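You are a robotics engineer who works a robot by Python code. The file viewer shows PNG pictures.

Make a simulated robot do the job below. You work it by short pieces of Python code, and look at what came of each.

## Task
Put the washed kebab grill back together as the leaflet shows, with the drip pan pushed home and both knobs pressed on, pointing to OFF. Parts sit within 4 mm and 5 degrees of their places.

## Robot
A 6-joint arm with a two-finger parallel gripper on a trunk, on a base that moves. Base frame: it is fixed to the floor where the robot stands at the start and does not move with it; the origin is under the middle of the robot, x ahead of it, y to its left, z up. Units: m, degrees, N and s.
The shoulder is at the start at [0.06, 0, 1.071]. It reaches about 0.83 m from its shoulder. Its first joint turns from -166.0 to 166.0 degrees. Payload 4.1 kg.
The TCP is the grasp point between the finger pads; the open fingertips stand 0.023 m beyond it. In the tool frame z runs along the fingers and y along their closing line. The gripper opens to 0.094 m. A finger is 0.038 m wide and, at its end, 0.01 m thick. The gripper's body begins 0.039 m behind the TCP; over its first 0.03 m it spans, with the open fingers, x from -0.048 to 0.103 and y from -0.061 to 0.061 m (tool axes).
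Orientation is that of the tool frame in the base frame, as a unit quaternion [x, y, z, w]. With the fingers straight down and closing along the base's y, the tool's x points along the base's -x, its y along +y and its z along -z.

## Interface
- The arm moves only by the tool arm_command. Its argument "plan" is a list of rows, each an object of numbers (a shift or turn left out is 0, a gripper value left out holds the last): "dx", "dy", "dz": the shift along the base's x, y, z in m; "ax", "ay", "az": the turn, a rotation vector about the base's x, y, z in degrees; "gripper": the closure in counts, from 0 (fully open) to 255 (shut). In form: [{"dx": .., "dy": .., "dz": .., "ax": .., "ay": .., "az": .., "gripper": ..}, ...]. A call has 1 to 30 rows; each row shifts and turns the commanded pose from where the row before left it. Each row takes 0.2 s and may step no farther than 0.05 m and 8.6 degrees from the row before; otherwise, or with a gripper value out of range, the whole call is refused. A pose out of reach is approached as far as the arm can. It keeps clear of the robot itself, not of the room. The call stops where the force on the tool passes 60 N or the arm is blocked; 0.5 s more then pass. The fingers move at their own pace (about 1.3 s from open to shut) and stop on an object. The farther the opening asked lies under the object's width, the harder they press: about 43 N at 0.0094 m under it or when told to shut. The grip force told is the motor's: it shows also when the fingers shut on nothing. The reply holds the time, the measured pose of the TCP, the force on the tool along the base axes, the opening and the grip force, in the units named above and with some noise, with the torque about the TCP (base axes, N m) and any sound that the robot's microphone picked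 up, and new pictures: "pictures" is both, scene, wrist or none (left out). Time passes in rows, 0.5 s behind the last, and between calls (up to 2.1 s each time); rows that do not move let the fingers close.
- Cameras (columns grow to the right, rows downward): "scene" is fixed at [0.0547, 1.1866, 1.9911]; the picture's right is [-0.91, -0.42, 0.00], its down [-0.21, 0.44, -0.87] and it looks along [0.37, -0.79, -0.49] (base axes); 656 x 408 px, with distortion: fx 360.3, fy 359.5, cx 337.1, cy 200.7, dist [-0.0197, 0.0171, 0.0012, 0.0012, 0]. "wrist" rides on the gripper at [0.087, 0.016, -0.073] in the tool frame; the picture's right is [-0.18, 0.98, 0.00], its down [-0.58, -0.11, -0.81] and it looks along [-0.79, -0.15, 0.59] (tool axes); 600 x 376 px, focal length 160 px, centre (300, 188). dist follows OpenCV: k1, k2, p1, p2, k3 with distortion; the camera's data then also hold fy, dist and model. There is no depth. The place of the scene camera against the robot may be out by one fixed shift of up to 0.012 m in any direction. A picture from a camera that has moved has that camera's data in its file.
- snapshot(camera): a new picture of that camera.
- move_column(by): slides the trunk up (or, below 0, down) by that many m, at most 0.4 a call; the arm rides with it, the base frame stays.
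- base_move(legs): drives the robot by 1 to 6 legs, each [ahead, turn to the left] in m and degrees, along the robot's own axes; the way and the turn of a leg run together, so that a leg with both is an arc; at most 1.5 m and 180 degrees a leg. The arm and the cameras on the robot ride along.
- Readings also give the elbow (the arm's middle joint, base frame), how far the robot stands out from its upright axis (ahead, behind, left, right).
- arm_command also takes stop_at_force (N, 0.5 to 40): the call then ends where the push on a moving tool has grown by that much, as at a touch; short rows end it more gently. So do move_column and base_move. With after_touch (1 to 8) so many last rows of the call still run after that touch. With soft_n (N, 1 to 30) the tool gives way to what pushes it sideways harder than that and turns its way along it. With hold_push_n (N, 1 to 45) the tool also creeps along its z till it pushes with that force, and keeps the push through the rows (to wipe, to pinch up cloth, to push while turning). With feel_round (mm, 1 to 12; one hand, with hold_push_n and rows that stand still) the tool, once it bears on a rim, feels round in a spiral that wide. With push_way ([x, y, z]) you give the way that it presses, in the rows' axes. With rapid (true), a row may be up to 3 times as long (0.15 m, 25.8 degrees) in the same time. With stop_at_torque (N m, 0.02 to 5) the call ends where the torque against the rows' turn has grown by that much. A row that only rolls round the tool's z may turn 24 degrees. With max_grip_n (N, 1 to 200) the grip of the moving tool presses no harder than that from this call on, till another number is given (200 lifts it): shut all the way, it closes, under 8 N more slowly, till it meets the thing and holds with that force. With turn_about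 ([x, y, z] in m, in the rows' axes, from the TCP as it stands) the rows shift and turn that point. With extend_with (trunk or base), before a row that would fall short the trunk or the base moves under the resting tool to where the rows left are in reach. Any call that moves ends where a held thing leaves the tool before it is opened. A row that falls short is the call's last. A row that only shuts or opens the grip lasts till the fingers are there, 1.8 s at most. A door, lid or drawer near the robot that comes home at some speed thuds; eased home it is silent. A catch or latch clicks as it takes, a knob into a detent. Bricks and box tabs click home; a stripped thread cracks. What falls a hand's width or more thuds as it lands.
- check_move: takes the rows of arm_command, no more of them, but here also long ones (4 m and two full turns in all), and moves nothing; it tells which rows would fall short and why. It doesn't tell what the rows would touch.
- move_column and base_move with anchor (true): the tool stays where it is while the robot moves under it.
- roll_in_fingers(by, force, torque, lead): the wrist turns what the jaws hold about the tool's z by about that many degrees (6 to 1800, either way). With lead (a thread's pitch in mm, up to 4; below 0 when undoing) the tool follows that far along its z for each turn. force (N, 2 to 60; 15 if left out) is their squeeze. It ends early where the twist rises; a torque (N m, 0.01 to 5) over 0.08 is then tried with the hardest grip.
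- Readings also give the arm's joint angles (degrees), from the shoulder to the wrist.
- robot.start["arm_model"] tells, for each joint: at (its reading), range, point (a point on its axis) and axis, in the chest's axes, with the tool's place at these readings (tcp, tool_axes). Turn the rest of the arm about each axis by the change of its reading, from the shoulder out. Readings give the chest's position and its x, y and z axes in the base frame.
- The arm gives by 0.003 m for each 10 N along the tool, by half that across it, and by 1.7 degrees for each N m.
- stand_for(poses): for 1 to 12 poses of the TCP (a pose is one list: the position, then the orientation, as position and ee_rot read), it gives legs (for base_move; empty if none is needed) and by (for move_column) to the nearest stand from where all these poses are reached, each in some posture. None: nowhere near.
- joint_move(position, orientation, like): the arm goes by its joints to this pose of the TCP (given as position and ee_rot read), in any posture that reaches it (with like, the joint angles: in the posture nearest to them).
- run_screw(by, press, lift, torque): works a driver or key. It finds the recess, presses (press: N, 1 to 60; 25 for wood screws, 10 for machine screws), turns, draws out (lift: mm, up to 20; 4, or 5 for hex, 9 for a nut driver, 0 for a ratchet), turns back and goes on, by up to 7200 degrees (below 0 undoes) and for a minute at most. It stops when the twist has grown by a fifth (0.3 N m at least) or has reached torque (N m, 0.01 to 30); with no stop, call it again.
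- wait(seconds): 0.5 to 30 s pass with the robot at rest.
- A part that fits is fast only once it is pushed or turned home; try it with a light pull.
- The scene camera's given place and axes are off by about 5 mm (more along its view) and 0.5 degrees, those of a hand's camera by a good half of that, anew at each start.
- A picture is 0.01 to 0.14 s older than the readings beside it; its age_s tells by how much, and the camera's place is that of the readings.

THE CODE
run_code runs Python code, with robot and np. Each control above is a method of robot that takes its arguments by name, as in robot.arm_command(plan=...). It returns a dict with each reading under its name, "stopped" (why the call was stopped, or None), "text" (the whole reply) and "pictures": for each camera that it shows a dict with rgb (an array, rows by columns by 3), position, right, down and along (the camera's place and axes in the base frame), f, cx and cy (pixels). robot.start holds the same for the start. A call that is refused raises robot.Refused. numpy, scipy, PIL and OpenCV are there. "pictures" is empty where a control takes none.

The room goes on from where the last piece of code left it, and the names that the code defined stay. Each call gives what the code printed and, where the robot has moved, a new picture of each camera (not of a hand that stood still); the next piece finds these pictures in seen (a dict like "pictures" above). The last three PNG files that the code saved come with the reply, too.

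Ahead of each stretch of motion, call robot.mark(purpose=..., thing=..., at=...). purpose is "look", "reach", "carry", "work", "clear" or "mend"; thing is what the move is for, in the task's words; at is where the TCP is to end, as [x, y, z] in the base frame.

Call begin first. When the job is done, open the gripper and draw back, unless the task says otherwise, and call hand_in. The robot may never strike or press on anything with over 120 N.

Request:
begin()

```text
The code runs in /workdir/runs/start0.
clock: 0.0
position: [0.2142, -0.2256, 1.1573]
ee_rot: [0.0, 1.0, -0.001, 0.0]
contact_force: [0.4, 0.6, 0.5]
wrist_torque: [-0.01, -0.04, 0.01]
opening: 0.0939
grip_force: 0.1
joint angles: [55.7, -18.2, 0.0, 121.8, 0.0, 76.4, -55.7]
elbow: [0.023, 0.0543, 1.3776]
trunk travel left (down, up): [-0.501, 0.089]
robot x, y, heading: [-0.0018, 0.0006, -0.1]
stands out: [0.265, 0.255, 0.27, 0.286]
chest position: [-0.0002, -0.0004, 1.07]
chest axes: [[1.0, 0.0, 0.0], [0.0, 1.0, 0.0], [0.0, 0.0, 1.0]]
at 0 s; pictures: scene, wrist
```

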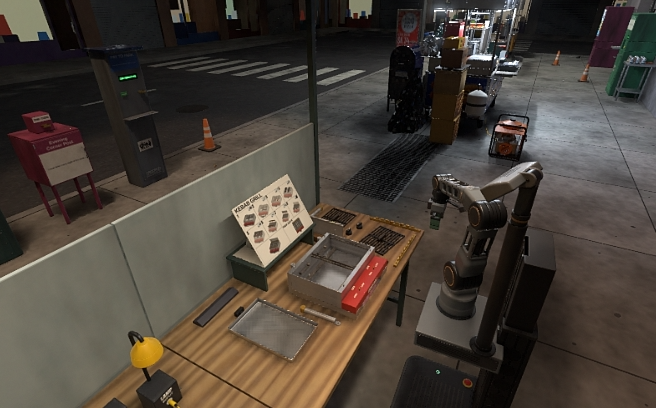

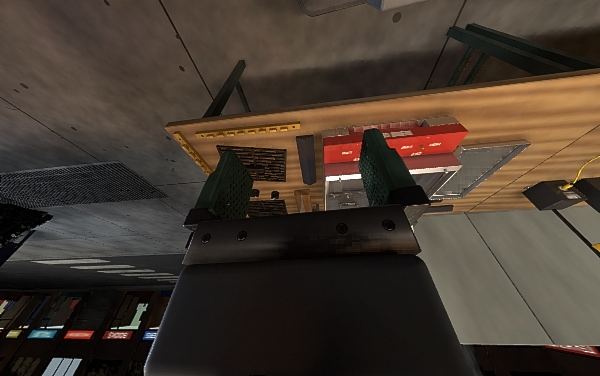

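```python
from PIL import Image
import cv2, os
print(robot.start.keys())
print(robot.start['arm_model'])
for k,p in robot.start['pictures'].items():
    print(k,{a:b for a,b in p.items() if a!='rgb'})
s=robot.start['pictures']['scene']['rgb']
def crop(img,box,k,name):
    im=Image.fromarray(np.asarray(img).astype(np.uint8)).crop(box)
    im=im.resize((int(im.width*k),int(im.height*k)),Image.LANCZOS); im.save(name); return im
crop(s,(180,160,440,380),5,'a.png')
crop(s,(220,165,320,275),10,'b.png')
crop(robot.start['pictures']['wrist']['rgb'],(150,80,550,250),4,'c.png')
```

```text
dict_keys(['stopped', 'text', 'clock', 'position', 'ee_rot', 'contact_force', 'wrist_torque', 'opening', 'grip_force', 'joint angles', 'elbow', 'trunk travel left (down, up)', 'robot x, y, heading', 'stands out', 'chest position', 'chest axes', 'pictures', 'arm_model'])
{'at': [55.73, -18.19, 0.0, 121.79, 0.0, 76.41, -55.73], 'range': [[-164.0, 164.0], [-84.0, 118.0], [0.0, 0.0], [2.0, 147.0], [-164.0, 164.0], [-115.0, 115.0], [-172.0, 172.0]], 'point': [[0.06, 0.0, -0.1608], [0.06, 0.0, 0.0001], [0.0436, 0.0241, 0.089], [0.0246, 0.0521, 0.3079], [0.0883, -0.0416, 0.3178], [0.2137, -0.2255, 0.2639], [0.2137, -0.2255, 0.1939]], 'axis': [[0.0, 0.0, -1.0], [0.8264, 0.5631, 0.0], [0.0, 0.0, 0.0], [0.8264, 0.5631, 0.0], [0.5473, -0.8032, -0.2352], [0.8264, 0.5632, -0.0001], [-0.0002, 0.0001, -1.0]], 'slides': [False, False, False, False, False, False, False], 'tcp': [0.2137, -0.2255, 0.0869], 'tool_axes': [[-1.0, 0.0, 0.0002], [0.0, 1.0, 0.0001], [-0.0002, 0.0001, -1.0]]}
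scene {'position': array([0.0547, 1.1866, 1.9911]), 'right': array([-0.9056, -0.4241,  0.    ]), 'down': array([-0.2067,  0.4413, -0.8732]), 'along': array([ 0.3704, -0.7908, -0.4873]), 'f': 360.3, 'cx': 337.1, 'cy': 200.7, 'fy': 359.5, 'dist': array([-0.0197,  0.0171,  0.0012,  0.0012,  0.    ]), 'model': 'radial', 'age_s': 0.128}
wrist {'position': array([ 0.1263, -0.2099,  1.2305]), 'right': array([1.841e-01, 9.829e-01, 1.000e-04]), 'down': array([ 0.5827, -0.1092,  0.8053]), 'along': array([ 0.7916, -0.1482, -0.5928]), 'f': 160.4, 'cx': 300.0, 'cy': 188.0, 'age_s': 0.105}
at 0 s; pictures: a.png, b.png, c.png
```

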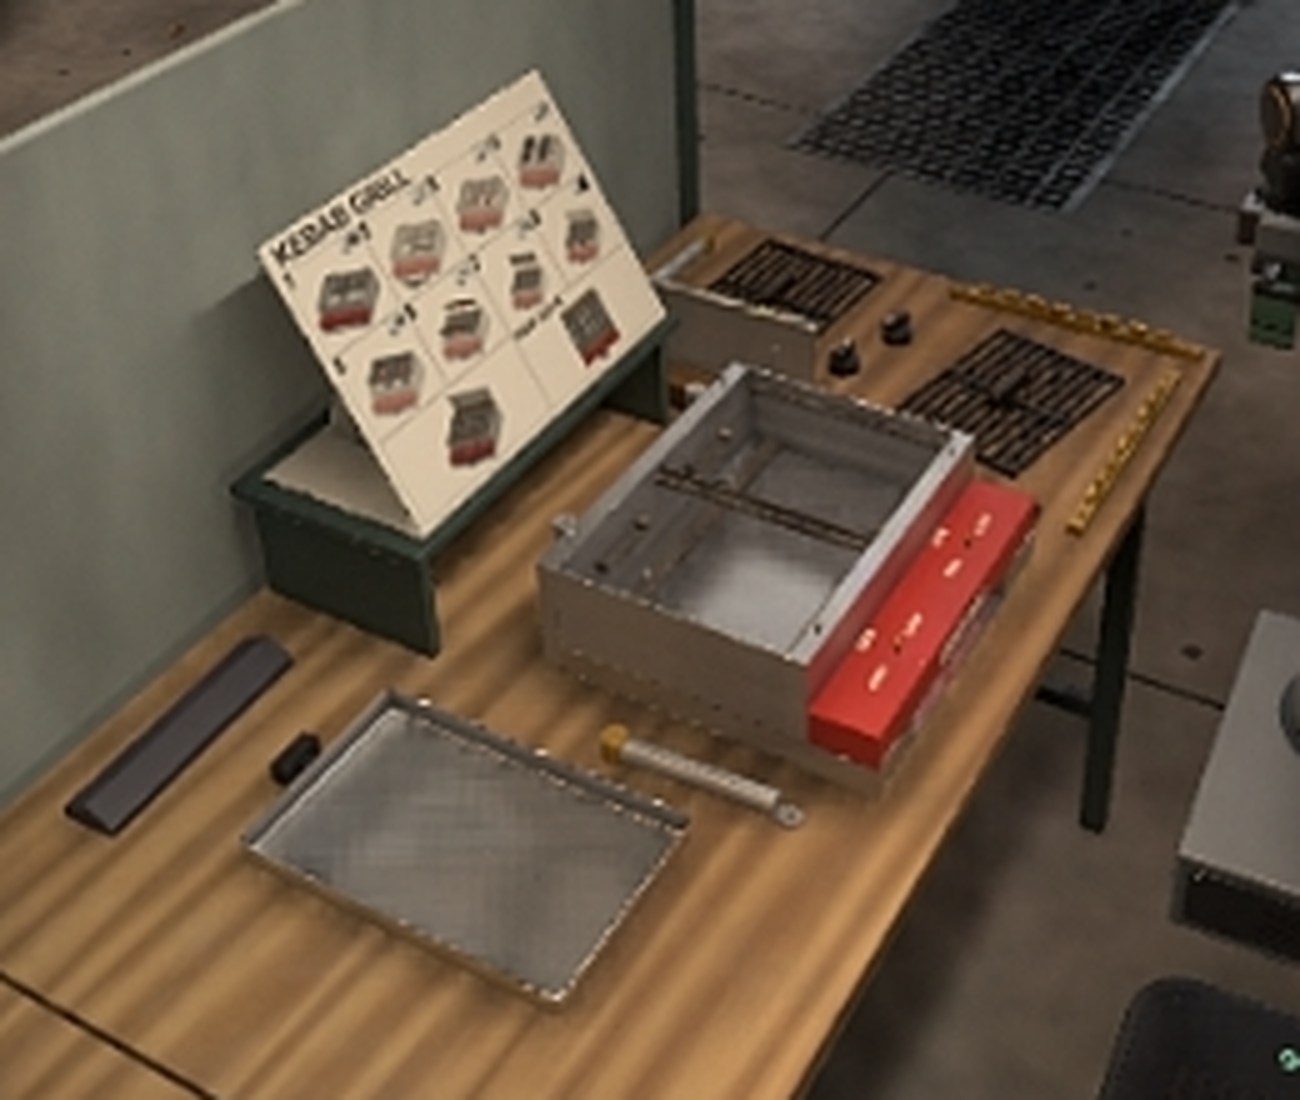

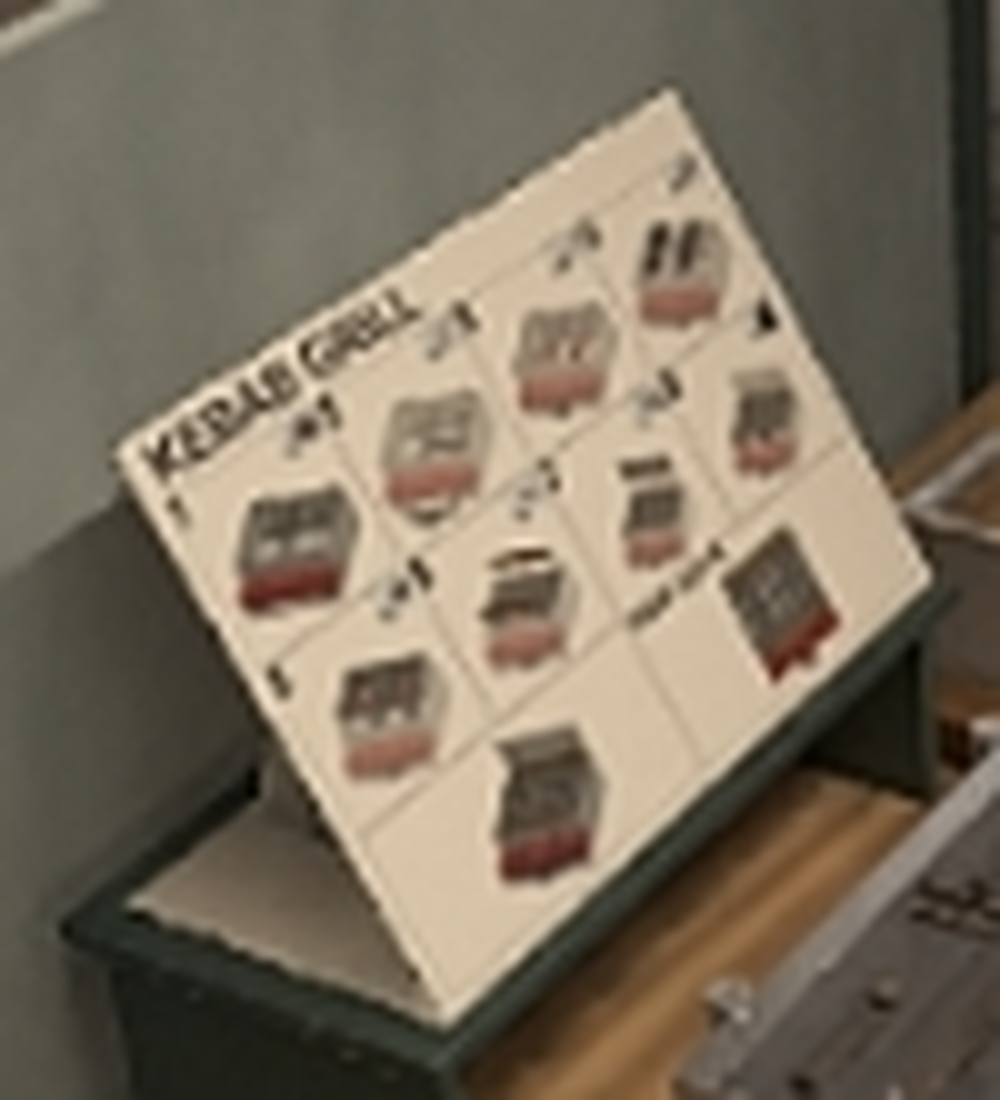

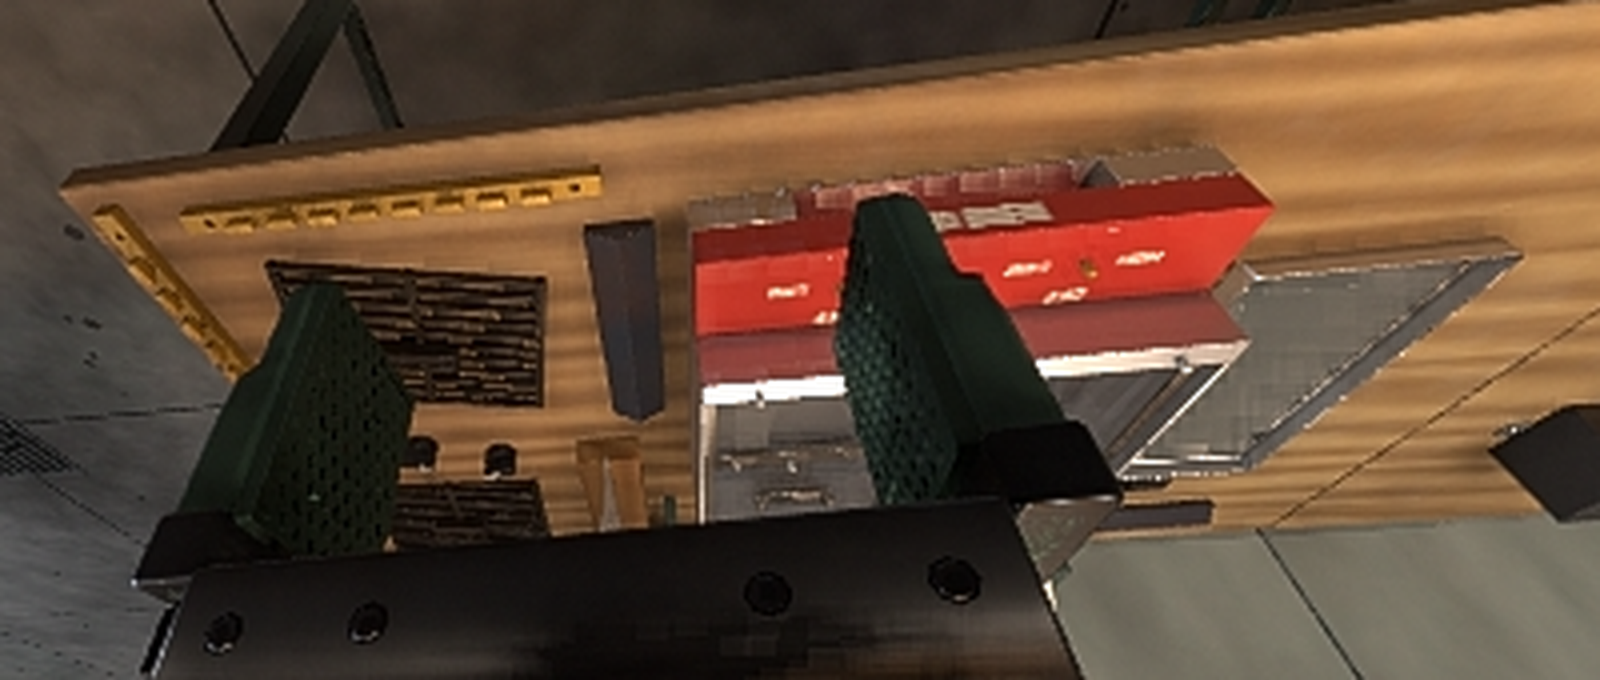

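```python
from scipy.spatial.transform import Rotation as Rot
np.set_printoptions(precision=4,suppress=True,linewidth=150)
def ray(p,u,v):
    if 'dist' in p and p.get('dist') is not None:
        K=np.array([[p['f'],0,p['cx']],[0,p.get('fy',p['f']),p['cy']],[0,0,1.]])
        x,y=cv2.undistortPoints(np.array([[[u,v]]],float),K,np.array(p['dist'],float))[0,0]
    else:
        x=(u-p['cx'])/p['f']; y=(v-p['cy'])/p['f']
    d=np.array(p['right'])*x+np.array(p['down'])*y+np.array(p['along'])
    return np.array(p['position'],float),d/np.linalg.norm(d)
def onz(p,u,v,z):
    o,d=ray(p,u,v); return o+d*(z-o[2])/d[2]
def onplane(p,u,v,pt,n):
    o,d=ray(p,u,v); n=np.array(n,float); return o+d*np.dot(np.array(pt)-o,n)/np.dot(d,n)
def proj(p,X):
    X=np.atleast_2d(np.array(X,float))-np.array(p['position'])
    c=np.stack([X@np.array(p['right']),X@np.array(p['down']),X@np.array(p['along'])],1)
    x=c[:,0]/c[:,2]; y=c[:,1]/c[:,2]
    if p.get('dist') is not None:
        k1,k2,p1,p2,k3=p['dist']; r2=x*x+y*y; f=1+k1*r2+k2*r2**2+k3*r2**3
        x,y=x*f+2*p1*x*y+p2*(r2+2*x*x), y*f+p1*(r2+2*y*y)+2*p2*x*y
    return np.stack([x*p['f']+p['cx'],y*p.get('fy',p['f'])+p['cy']],1)
def tri(obs):
    A=np.zeros((3,3));b=np.zeros(3);rs=[]
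    for p,u,v in obs:
        o,d=ray(p,u,v);M=np.eye(3)-np.outer(d,d);A+=M;b+=M@o;rs.append((o,M))
    X=np.linalg.solve(A,b)
    return X,np.array([np.linalg.norm(M@(X-o)) for o,M in rs])
def avg(cam,n=8):
    ims=[];
    for i in range(n):
        r=robot.snapshot(camera=cam); p=r['pictures'][cam]; ims.append(p['rgb'].astype(float))
    q=dict(p); q['rgb']=np.mean(ims,0); return q
S0=avg('scene',10); W0=avg('wrist',6)
def A(u,v): return (S0,180+u/5-.5,160+v/5-.5)
def C(u,v): return (W0,150+u/4-.5,80+v/4-.5)
print('table corner',tri([A(1220,352),C(62,186)]))
print('red top front left',tri([A(882,742),C(1272,205)]))
print('red top front right',tri([A(1040,498),C(696,262)]))
print('body top front left',tri([A(808,660),C(1248,342)]))
print('body top front right',tri([A(972,435),C(702,385)]))
print('pan corner',tri([A(562,995),C(1520,253)]))
print('stem L',tri([A(897,645),C(1088,266)]))
crop(S0['rgb'],(180,160,440,380),5,'a.png')
```

```text
table corner (array([ 0.3534, -0.7165,  0.7457]), array([0.0065, 0.0065]))
red top front left (array([0.4456, 0.1661, 0.87  ]), array([0.0012, 0.0012]))
red top front right (array([ 0.4269, -0.1995,  0.8683]), array([0.0031, 0.0031]))
body top front left (array([0.5153, 0.1601, 0.9259]), array([0.0031, 0.0031]))
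body top front right (array([ 0.503 , -0.2047,  0.9172]), array([0.0035, 0.0035]))
pan corner (array([0.5857, 0.4518, 0.8104]), array([0.0022, 0.0022]))
stem L (array([0.4721, 0.0644, 0.8786]), array([0.0037, 0.0037]))
at 0 s; pictures: a.png
```

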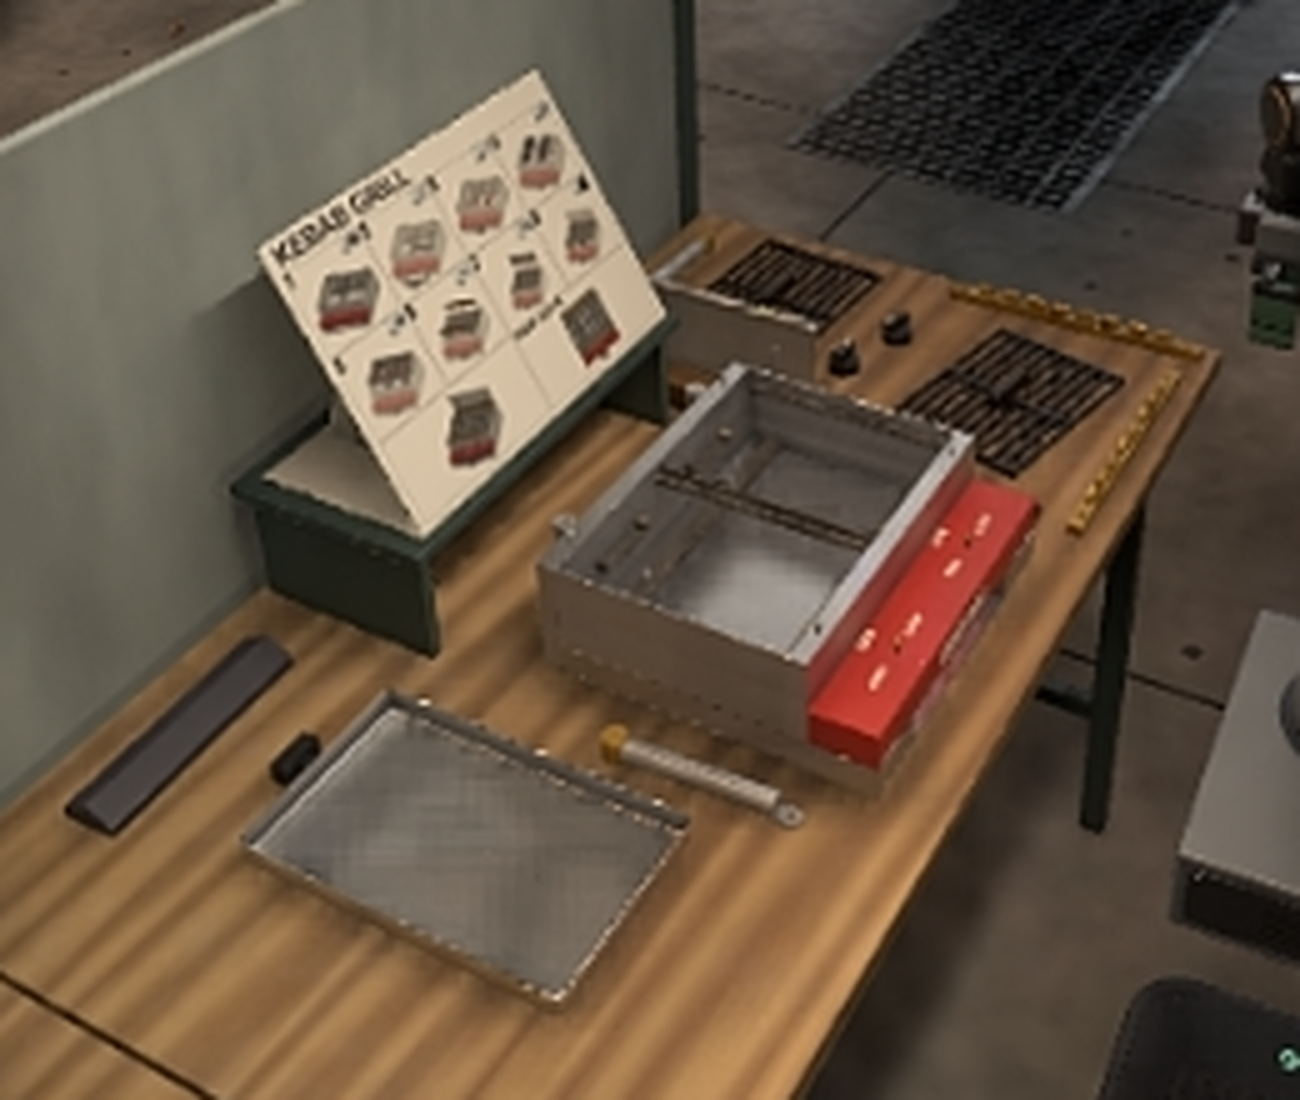

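```python
def rect(p,z,x0,x1,y0,y1,res,name=None,grid=0.05,gain=1.0):
    # top view: up = +x, left = +y
    xs=np.arange(x1,x0,-res); ys=np.arange(y1,y0,-res)
    X,Y=np.meshgrid(xs,ys,indexing='ij')
    P=np.stack([X.ravel(),Y.ravel(),np.full(X.size,z)],1)
    uv=proj(p,P).reshape(X.shape+(2,)).astype(np.float32)
    front=((P-np.array(p['position']))@np.array(p['along'])>0.01).reshape(X.shape)
    im=cv2.remap(np.clip(p['rgb']*gain,0,255).astype(np.uint8),uv[...,0],uv[...,1],cv2.INTER_CUBIC)
    im[~front]=0
    im=np.ascontiguousarray(im)
    if grid:
        for x in np.arange(np.ceil(x0/grid)*grid,x1,grid):
            r=int(round((x1-x)/res)); cv2.line(im,(0,r),(12,r),(0,255,255),1); cv2.putText(im,'%.2f'%x,(14,r+4),0,0.4,(0,255,255),1)
            for y in np.arange(np.ceil(y0/grid)*grid,y1,grid):
                c=int(round((y1-y)/res)); cv2.drawMarker(im,(c,r),(0,255,255),cv2.MARKER_CROSS,5,1)
        for y in np.arange(np.ceil(y0/grid)*grid,y1,grid):
            c=int(round((y1-y)/res)); cv2.putText(im,'%.2f'%y,(c-16,12),0,0.4,(0,255,255),1)
    if name: Image.fromarray(im).save(name)
    return im
print('brass rail near end',tri([A(1075,527),C(597,182)]))
print('brass rail far end',tri([A(1178,372),C(185,222)]))
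print('grate c',tri([A(1015,475),C(545,280)]))
print('grate c',tri([A(1125,380),C(268,263)]))
print('knob',tri([A(845,355),C(500,460)]))
print('body bottom',tri([A(878,795),C(1222,148)]))
rect(S0,0.775,0.3,1.15,-0.8,0.8,0.001,'a.png',0.1);
rect(W0,0.775,0.3,1.15,-0.8,0.8,0.001,'b.png',0.1);
```

```text
brass rail near end (array([ 0.404 , -0.2661,  0.7891]), array([0.0045, 0.0045]))
brass rail far end (array([ 0.384 , -0.6109,  0.7754]), array([0.0036, 0.0036]))
grate c (array([ 0.4921, -0.3307,  0.7832]), array([0.0035, 0.0035]))
grate c (array([ 0.4369, -0.5708,  0.773 ]), array([0.004, 0.004]))
knob (array([ 0.7482, -0.4551,  0.7907]), array([0.0031, 0.0031]))
body bottom (array([0.4452, 0.1682, 0.8081]), array([0.0032, 0.0032]))
at 0 s; pictures: a.png, b.png
```

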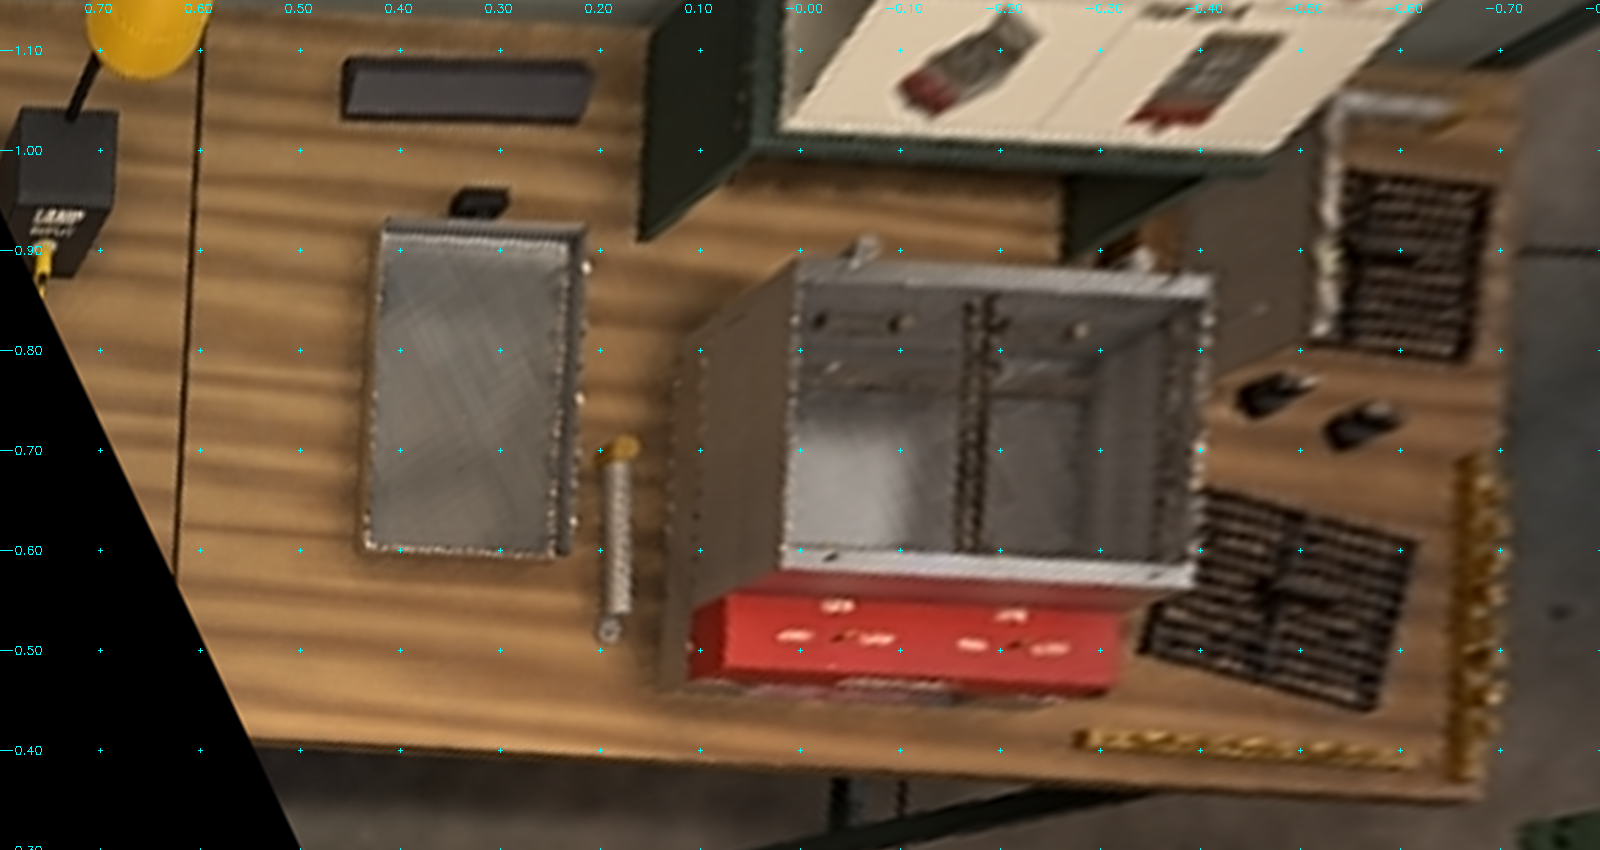

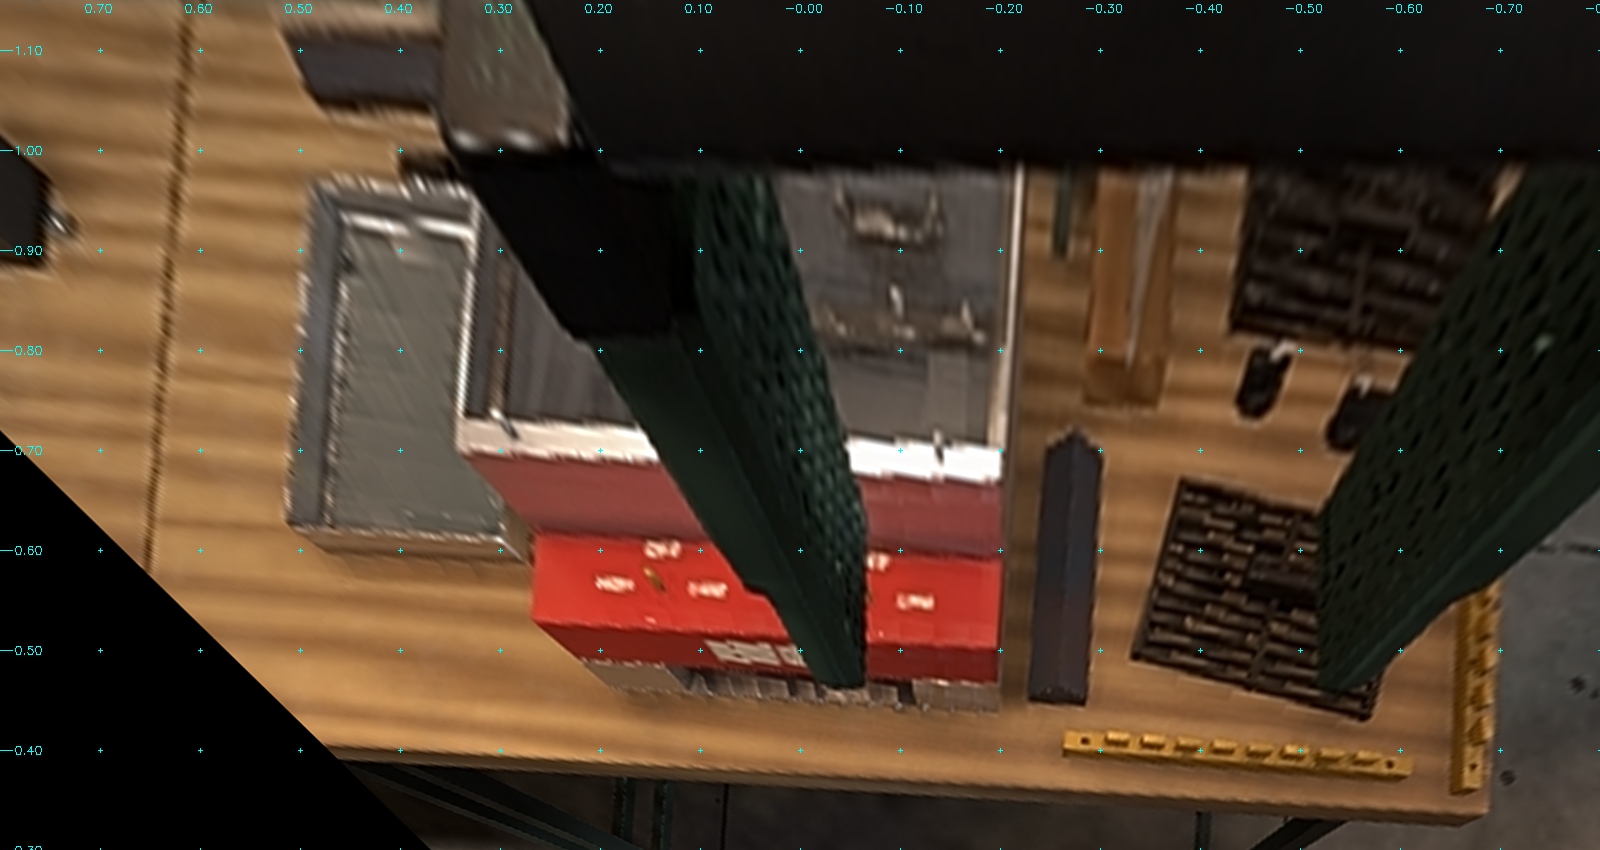

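```python
foot=onz(*A(435,655),0.778); print(foot)
# vertical above foot
for z in np.arange(0.86,0.96,0.01): print(round(z,2),(proj(S0,[foot[0],foot[1],z])[0]+.5-[180,160])*5)
crop(S0['rgb'],(380,140,600,408),4,'a.png')
print(onz(*A(668,425),0.778))
def Q(R): return Rot.from_matrix(R).as_quat().tolist()
DOWN=np.array([[-1,0,0],[0,1,0],[0,0,-1.]])
def RZ(a): return Rot.from_euler('z',a,degrees=True).as_matrix()
def RY(a): return Rot.from_euler('y',a,degrees=True).as_matrix()
def RX(a): return Rot.from_euler('x',a,degrees=True).as_matrix()
for pos,R in [([1.06,0.33,0.80],DOWN),([1.06,0.33,0.80],RY(-45)@DOWN),([1.04,-0.6,0.79],DOWN),([0.75,-0.05,1.05],DOWN)]:
    print(pos,robot.stand_for(poses=[list(pos)+Q(R)]))
```

```text
[0.9083 0.1601 0.778 ]
0.86 [426.4381 589.0801]
0.87 [425.3756 580.8366]
0.88 [424.3073 572.5445]
0.89 [423.233  564.2035]
0.9 [422.1526 555.8132]
0.91 [421.0663 547.373 ]
0.92 [419.9738 538.8826]
0.93 [418.8752 530.3416]
0.94 [417.7704 521.7495]
0.95 [416.6594 513.1058]
[ 0.8834 -0.2616  0.778 ]
[1.06, 0.33, 0.8] {'stopped': None, 'text': 'legs: None\nby: None', 'legs': None, 'by': None, 'pictures': {}}
[1.06, 0.33, 0.8] {'stopped': None, 'text': 'legs: [[0.0, 31.0], [0.4373, 0.0], [0.0, -31.0]]\nby: -0.2', 'legs': [[0.0, 31.0], [0.4373, 0.0], [0.0, -31.0]], 'by': -0.2, 'pictures': {}}
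[1.04, -0.6, 0.79] {'stopped': None, 'text': 'legs: [[0.0, -55.3], [1.1859, 0.0], [0.0, 55.3]]\nby: 0.0', 'legs': [[0.0, -55.3], [1.1859, 0.0], [0.0, 55.3]], 'by': 0.0, 'pictures': {}}
[0.75, -0.05, 1.05] {'stopped': None, 'text': 'legs: [[0.0, 18.4], [0.2372, 0.0], [0.0, -18.4]]\nby: 0.0', 'legs': [[0.0, 18.4], [0.2372, 0.0], [0.0, -18.4]], 'by': 0.0, 'pictures': {}}
at 0 s; pictures: scene, wrist, a.png
```

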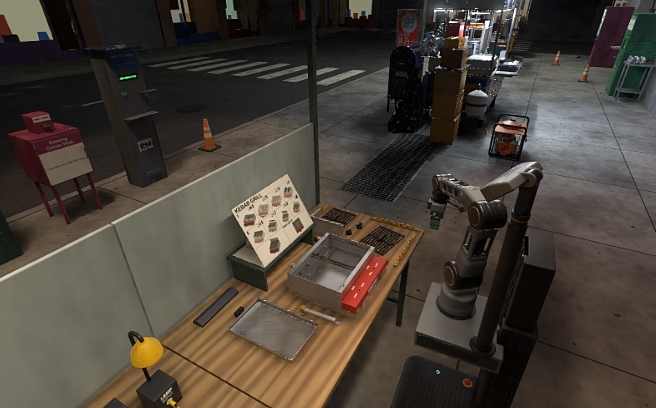

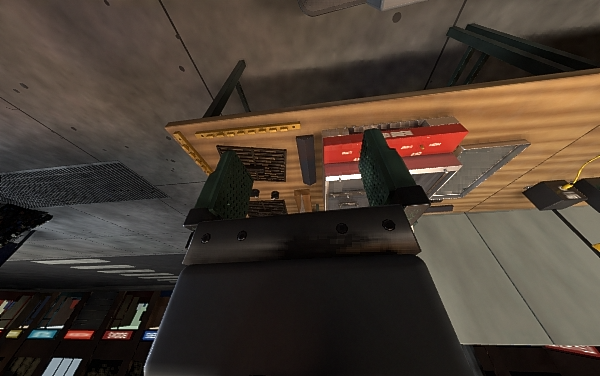

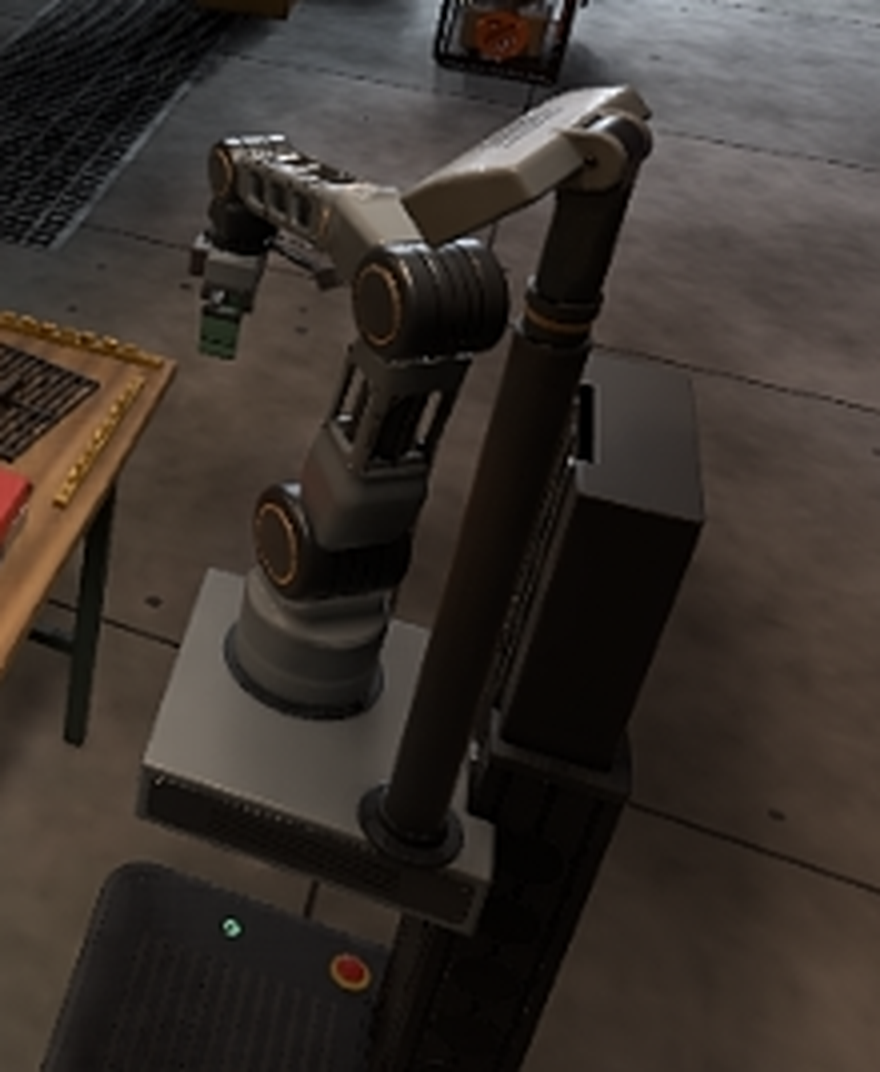

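```python
def B(u,v): return (S0,380+u/4-.5,140+v/4-.5)
for z in (0.80,0.83,0.86,0.89): print(z,'armbase ctr',onz(*B(305,655),z),'plate FL',onz(*B(143,765),z),'FR',onz(*B(210,570),z),'BL',onz(*B(490,880),z))
for z in (0.15,0.2,0.25,0.3): print(z,'base FR',onz(*B(120,862),z))
print('leg foot',onz(*B(75,745),0))
# leaflet
bl=onz(*A(420,535),0.912); br=onz(*A(665,317),0.912); print(bl,br)
e=(br-bl)/np.linalg.norm(br-bl)
tl=onplane(*A(258,248),bl,e); tr=onplane(*A(535,68),br,e); print(tl,tr,np.linalg.norm(tl-bl),np.linalg.norm(br-bl))
AM=robot.start['arm_model']
JI=[0,1,3,4,5,6]
def fk(q7,chest=np.array([0,0,1.07]),Rc=np.eye(3)):
    R=np.eye(3);t=np.zeros(3);pts=[]
    for i in JI:
        ax=np.array(AM['axis'][i]);p=np.array(AM['point'][i])
        pts.append(chest+Rc@(R@p+t))
        Ri=Rot.from_rotvec(ax/np.linalg.norm(ax)*np.radians(q7[i]-AM['at'][i])).as_matrix()
        t=R@(p-Ri@p)+t; R=R@Ri
    return chest+Rc@(R@np.array(AM['tcp'])+t), Rc@R@np.array(AM['tool_axes']).T, pts
from scipy.optimize import least_squares
def ik(pos,R,q0,chest=np.array([0,0,1.07]),Rc=np.eye(3)):
    lo=np.array([AM['range'][i][0] for i in JI]);hi=np.array([AM['range'][i][1] for i in JI])
    def full(x):
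        q=np.zeros(7);q[JI]=x;return q
    def f(x):
        p,Rr,_=fk(full(x),chest,Rc)
        return np.r_[p-pos,0.2*Rot.from_matrix(Rr@R.T).as_rotvec()]
    s=least_squares(f,np.clip(np.array(q0)[JI],lo+.1,hi-.1),bounds=(lo,hi),x_scale=30)
    return full(s.x),np.linalg.norm(s.fun)
print(fk(robot.start['joint angles'])[:2])
for x in (0.6,0.65,0.7,0.72): print(x,ik(np.array([x,0,0.9]),DOWN,[0,40,0,60,0,70,0]))
```

```text
0.8 armbase ctr [ 0.0755 -0.1145  0.8   ] plate FL [0.2015 0.1148 0.8   ] FR [ 0.2026 -0.2095  0.8   ] BL [-0.1312  0.1097  0.8   ]
0.83 armbase ctr [ 0.075  -0.0817  0.83  ] plate FL [0.1978 0.1418 0.83  ] FR [ 0.1988 -0.1744  0.83  ] BL [-0.1265  0.1368  0.83  ]
0.86 armbase ctr [ 0.0745 -0.0489  0.86  ] plate FL [0.1941 0.1688 0.86  ] FR [ 0.1951 -0.1392  0.86  ] BL [-0.1218  0.164   0.86  ]
0.89 armbase ctr [ 0.074  -0.0162  0.89  ] plate FL [0.1904 0.1957 0.89  ] FR [ 0.1914 -0.104   0.89  ] BL [-0.1171  0.1911  0.89  ]
0.15 base FR [ 0.267  -0.2784  0.15  ]
0.2 base FR [ 0.2612 -0.2386  0.2   ]
0.25 base FR [ 0.2554 -0.1988  0.25  ]
0.3 base FR [ 0.2497 -0.159   0.3   ]
leg foot [ 0.4188 -0.5979  0.    ]
[0.9181 0.1477 0.912 ] [ 0.8911 -0.278   0.912 ]
[1.0667 0.1383 1.1791] [ 1.0445 -0.2877  1.1814] 0.30582857718152767 0.42658852958002424
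(array([ 0.2138, -0.2254,  1.1569]), array([[-1.    , -0.    , -0.0001],
       [ 0.    ,  1.    , -0.    ],
       [ 0.0001, -0.    , -1.    ]]))
0.6 (array([ 0.0039, 46.9451,  0.    , 81.2237,  0.0048, 51.8301, -0.0049]), np.float64(1.814325798276327e-12))
0.65 (array([ 0.0035, 56.3008,  0.    , 63.5244,  0.0054, 60.1736, -0.0048]), np.float64(6.130448904188386e-11))
0.7 (array([ 0.0033, 70.89  ,  0.    , 35.6246,  0.0063, 73.4841, -0.0048]), np.float64(5.405959998815704e-08))
0.72 (array([ 0.0032, 82.776 ,  0.    , 12.7616,  0.0069, 83.4568, -0.0048]), np.float64(0.005290439911584657))
at 0 s; pictures: none, as the robot has not moved
```

```python
LOG=[]; last=robot.start; PICS={}
def keep(r,quiet=False):
    global last
    last=r; LOG.append(r)
    if not quiet:
        print('t',r.get('clock'),'stop',r['stopped'],'p',np.array(r['position']),'F',r['contact_force'],'T',r['wrist_torque'],'open',r['opening'],'grip',r['grip_force'])
        print('   q',r['joint angles'],'base',r['robot x, y, heading'],'chest',r['chest position'])
        known=('clock','position','ee_rot','contact_force','wrist_torque','opening','grip_force','joint angles','elbow','trunk travel','robot x','stands out','chest ')
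        ex=[l for l in r['text'].split('\n') if not l.startswith(known)]
        if ex: print('   >>',' | '.join(ex))
    return r
def cur(): return np.array(last['position'],float), Rot.from_quat(last['ee_rot']).as_matrix()
from scipy.interpolate import PchipInterpolator
def rows_for(wps,step=0.04,astep=7.0,grip=None,start=None,ease=True):
    """wps: list of (pos,R or None). Smooth path through them."""
    p0,R0=start if start is not None else cur()
    P=[p0];Rs=[R0]
    for p,R in wps:
        P.append(np.array(p,float)); Rs.append(Rs[-1] if R is None else R)
    P=np.array(P)
    rv=[Rot.from_matrix(Rs[i+1]@Rs[i].T).as_rotvec() for i in range(len(wps))]
    seg=np.array([max(np.linalg.norm(P[i+1]-P[i])/step,np.degrees(np.linalg.norm(rv[i]))/astep,1e-3) for i in range(len(wps))])
    s=np.r_[0,np.cumsum(seg)]
    f=PchipInterpolator(s,P,axis=0) if len(wps)>1 else (lambda t: P[0]+(P[1]-P[0])*t/s[-1])
    def at(t):
        i=min(np.searchsorted(s,t,side='right')-1,len(wps)-1)
        return f(t), Rot.from_rotvec(rv[i]*(t-s[i])/seg[i]).as_matrix()@Rs[i]
    # reparametrise by cost
    tt=np.linspace(0,s[-1],400); pr=[at(t) for t in tt]
    c=np.r_[0,np.cumsum([max(np.linalg.norm(pr[i+1][0]-pr[i][0])/step,np.degrees(Rot.from_matrix(pr[i+1][1]@pr[i][1].T).magnitude())/astep,1e-9) for i in range(399)])]
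    n=max(1,int(np.ceil(c[-1]-1e-6)))
    w=np.ones(n)
    if ease and n>=3: w=np.r_[0.5,np.ones(n-1),0.5]
    u=np.cumsum(w)/w.sum()*c[-1]
    rows=[];pp,RR=p0,R0;poses=[]
    for k,x in enumerate(u):
        p,R=at(np.interp(x,c,tt)); d=p-pp; a=np.degrees(Rot.from_matrix(R@RR.T).as_rotvec())
        row=dict(dx=float(d[0]),dy=float(d[1]),dz=float(d[2]),ax=float(a[0]),ay=float(a[1]),az=float(a[2]))
        rows.append(row);pp,RR=p,R;poses.append((p,R))
    if grip is not None: rows[0]['gripper']=int(grip)
    return rows,poses
def G(w): return int(np.clip(round(255*(1-w/0.094)),0,255))
def go(wps,step=0.04,astep=7.0,grip=None,pic=None,start=None,**kw):
    rows,_=rows_for(wps,step,astep,grip,start)
    for i in range(0,len(rows),30):
        k=dict(kw)
        if pic and i+30>=len(rows): k['pictures']=pic
        r=keep(robot.arm_command(plan=rows[i:i+30],**k),quiet=(i+30<len(rows)))
        if r['stopped']:
            if i+30<len(rows): keep(r)
            break
    return r
def chk(wps,start=None):
    rows,_=rows_for(wps,0.12,20,None,start,ease=False)
    print(robot.check_move(plan=rows)['text'])
def show(p,name,k=2.5,box=None,gain=1.0,rot=False):
    a=np.clip(np.asarray(p['rgb'],float)*gain,0,255).astype(np.uint8)
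    im=Image.fromarray(a)
    if box: im=im.crop(box)
    im=im.resize((int(im.width*k),int(im.height*k)),Image.LANCZOS)
    if rot: im=im.rotate(180)
    im.save(name)
Rlook=RZ(5)@RY(-28)@DOWN
robot.mark(purpose="look",thing="leaflet",at=[0.895,-0.06,1.12])
keep(robot.move_column(by=0.06))
keep(robot.base_move(legs=[[0.18,0]]))
PICS['w1']=avg('wrist',4)
R1=RZ(3)@RY(5)@DOWN
chk([([0.66,-0.04,1.14],R1),([0.895,-0.06,1.12],Rlook)])
show(PICS['w1'],'a.png')
```

```text
t 1.3 stop None p [ 0.2132 -0.225   1.2169] F [0.7, -0.1, 0.3] T [0.02, -0.02, 0.02] open 0.0939 grip 0.1
   q [55.8, -18.2, 0.0, 121.9, 0.0, 76.4, -55.8] base [-0.0018, 0.0006, -0.1] chest [-0.0005, 0.0001, 1.1306]
t 2.9 stop None p [ 0.3954 -0.2256  1.2179] F [-0.9, 0.3, -0.2] T [-0.03, -0.02, 0.0] open 0.0939 grip 0.0
   q [55.8, -18.2, 0.0, 121.8, 0.0, 76.5, -55.8] base [0.1822, 0.0019, -0.3] chest [0.1818, -0.0004, 1.1312]
every row is in reach
at 3 s; pictures: scene, wrist, a.png
```

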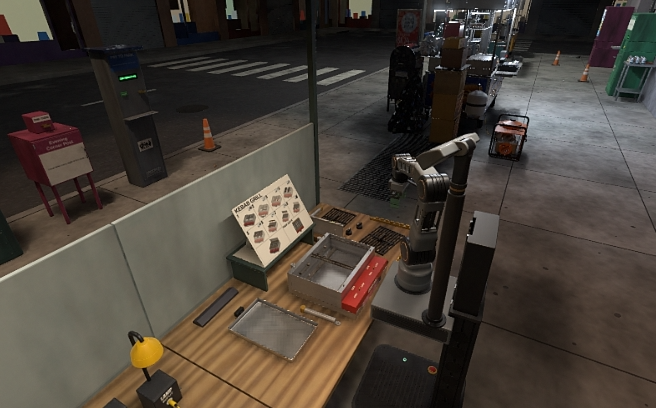

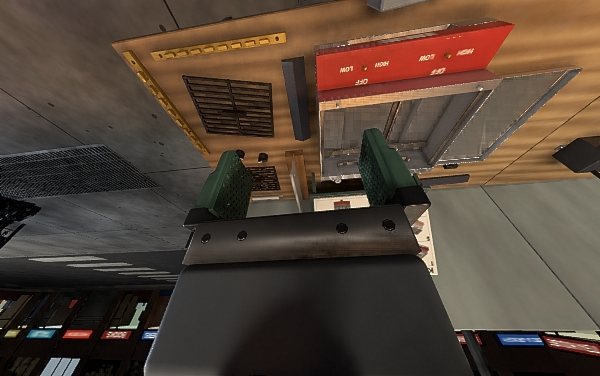

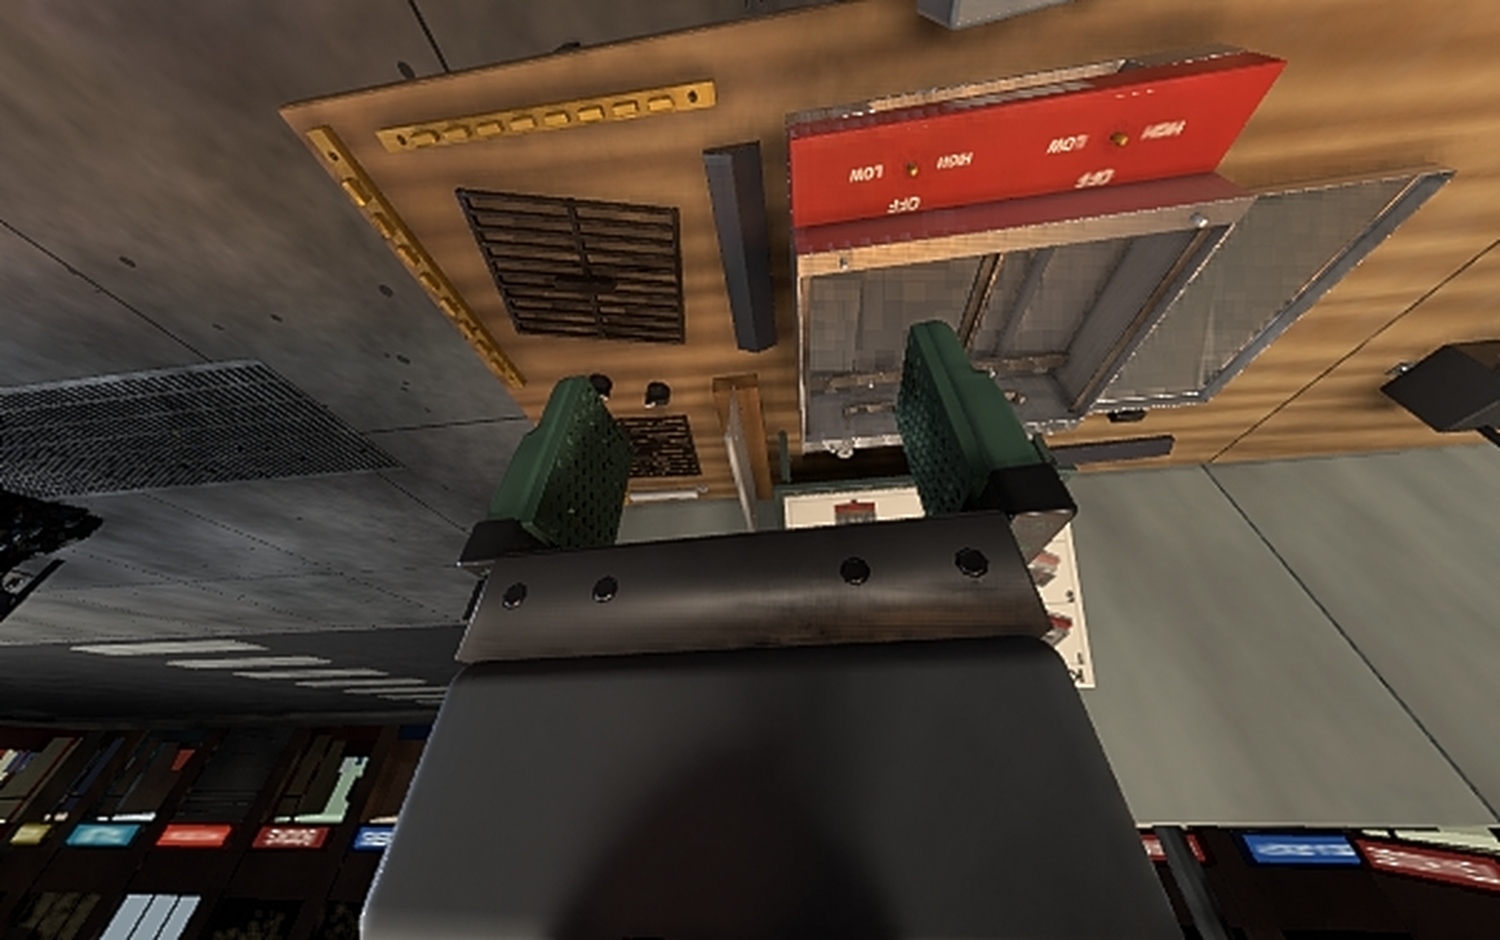

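```python
R1=RZ(4)@RY(-12)@DOWN
go([([0.66,-0.06,1.10],R1)])
PICS['w2']=avg('wrist',4)
show(PICS['w2'],'a.png',3,(50,0,580,260),rot=False)
Rlook=RZ(6)@RY(-40)@DOWN
p,R=np.array([0.895,-0.06,1.13]),Rlook
def campose(p,R):
    w=robot.start['pictures']['wrist']
    return dict(position=p+R@np.array([0.087,0.016,-0.073]),right=R@CR[0],down=R@CR[1],along=R@CR[2],f=160.4,cx=300.,cy=188.)
w=PICS['w2']; pp,RR=cur()
CR=[RR.T@np.array(w[k]) for k in ('right','down','along')]; print(CR, RR.T@(np.array(w['position'])-pp))
for p,R in [([0.895,-0.06,1.13],RZ(6)@RY(-40)@DOWN),([0.90,-0.06,1.14],RZ(6)@RY(-50)@DOWN),([0.92,-0.06,1.17],RZ(6)@RY(-30)@DOWN)]:
    print(proj(campose(np.array(p),R),[bl,br,tl,tr]).round())
```

```text
t 5.3 stop None p [ 0.6614 -0.0604  1.099 ] F [-0.7, -0.6, -0.4] T [0.04, -0.02, -0.01] open 0.0939 grip 0.1
   q [9.4, 9.6, 0.0, 114.8, 4.2, 43.9, -16.2] base [0.1819, 0.0019, -0.3] chest [0.1822, -0.0005, 1.1312]
   >> joints allow a turn about the tool's z of: [190.0, -150.0]
[array([-0.1829,  0.9831, -0.002 ]), array([-0.5817, -0.1097, -0.806 ]), array([-0.7926, -0.1463,  0.5919])] [ 0.0888  0.0156 -0.0735]
[[ 549. -154.]
 [ -61. -106.]
 [ 419.  193.]
 [ 175.  224.]]
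[[ 692. -395.]
 [-323. -301.]
 [ 418.  168.]
 [ 173.  206.]]
[[ 519. -151.]
 [ -11. -124.]
 [ 432.  188.]
 [ 158.  215.]]
at 5 s; pictures: scene, wrist, a.png
```

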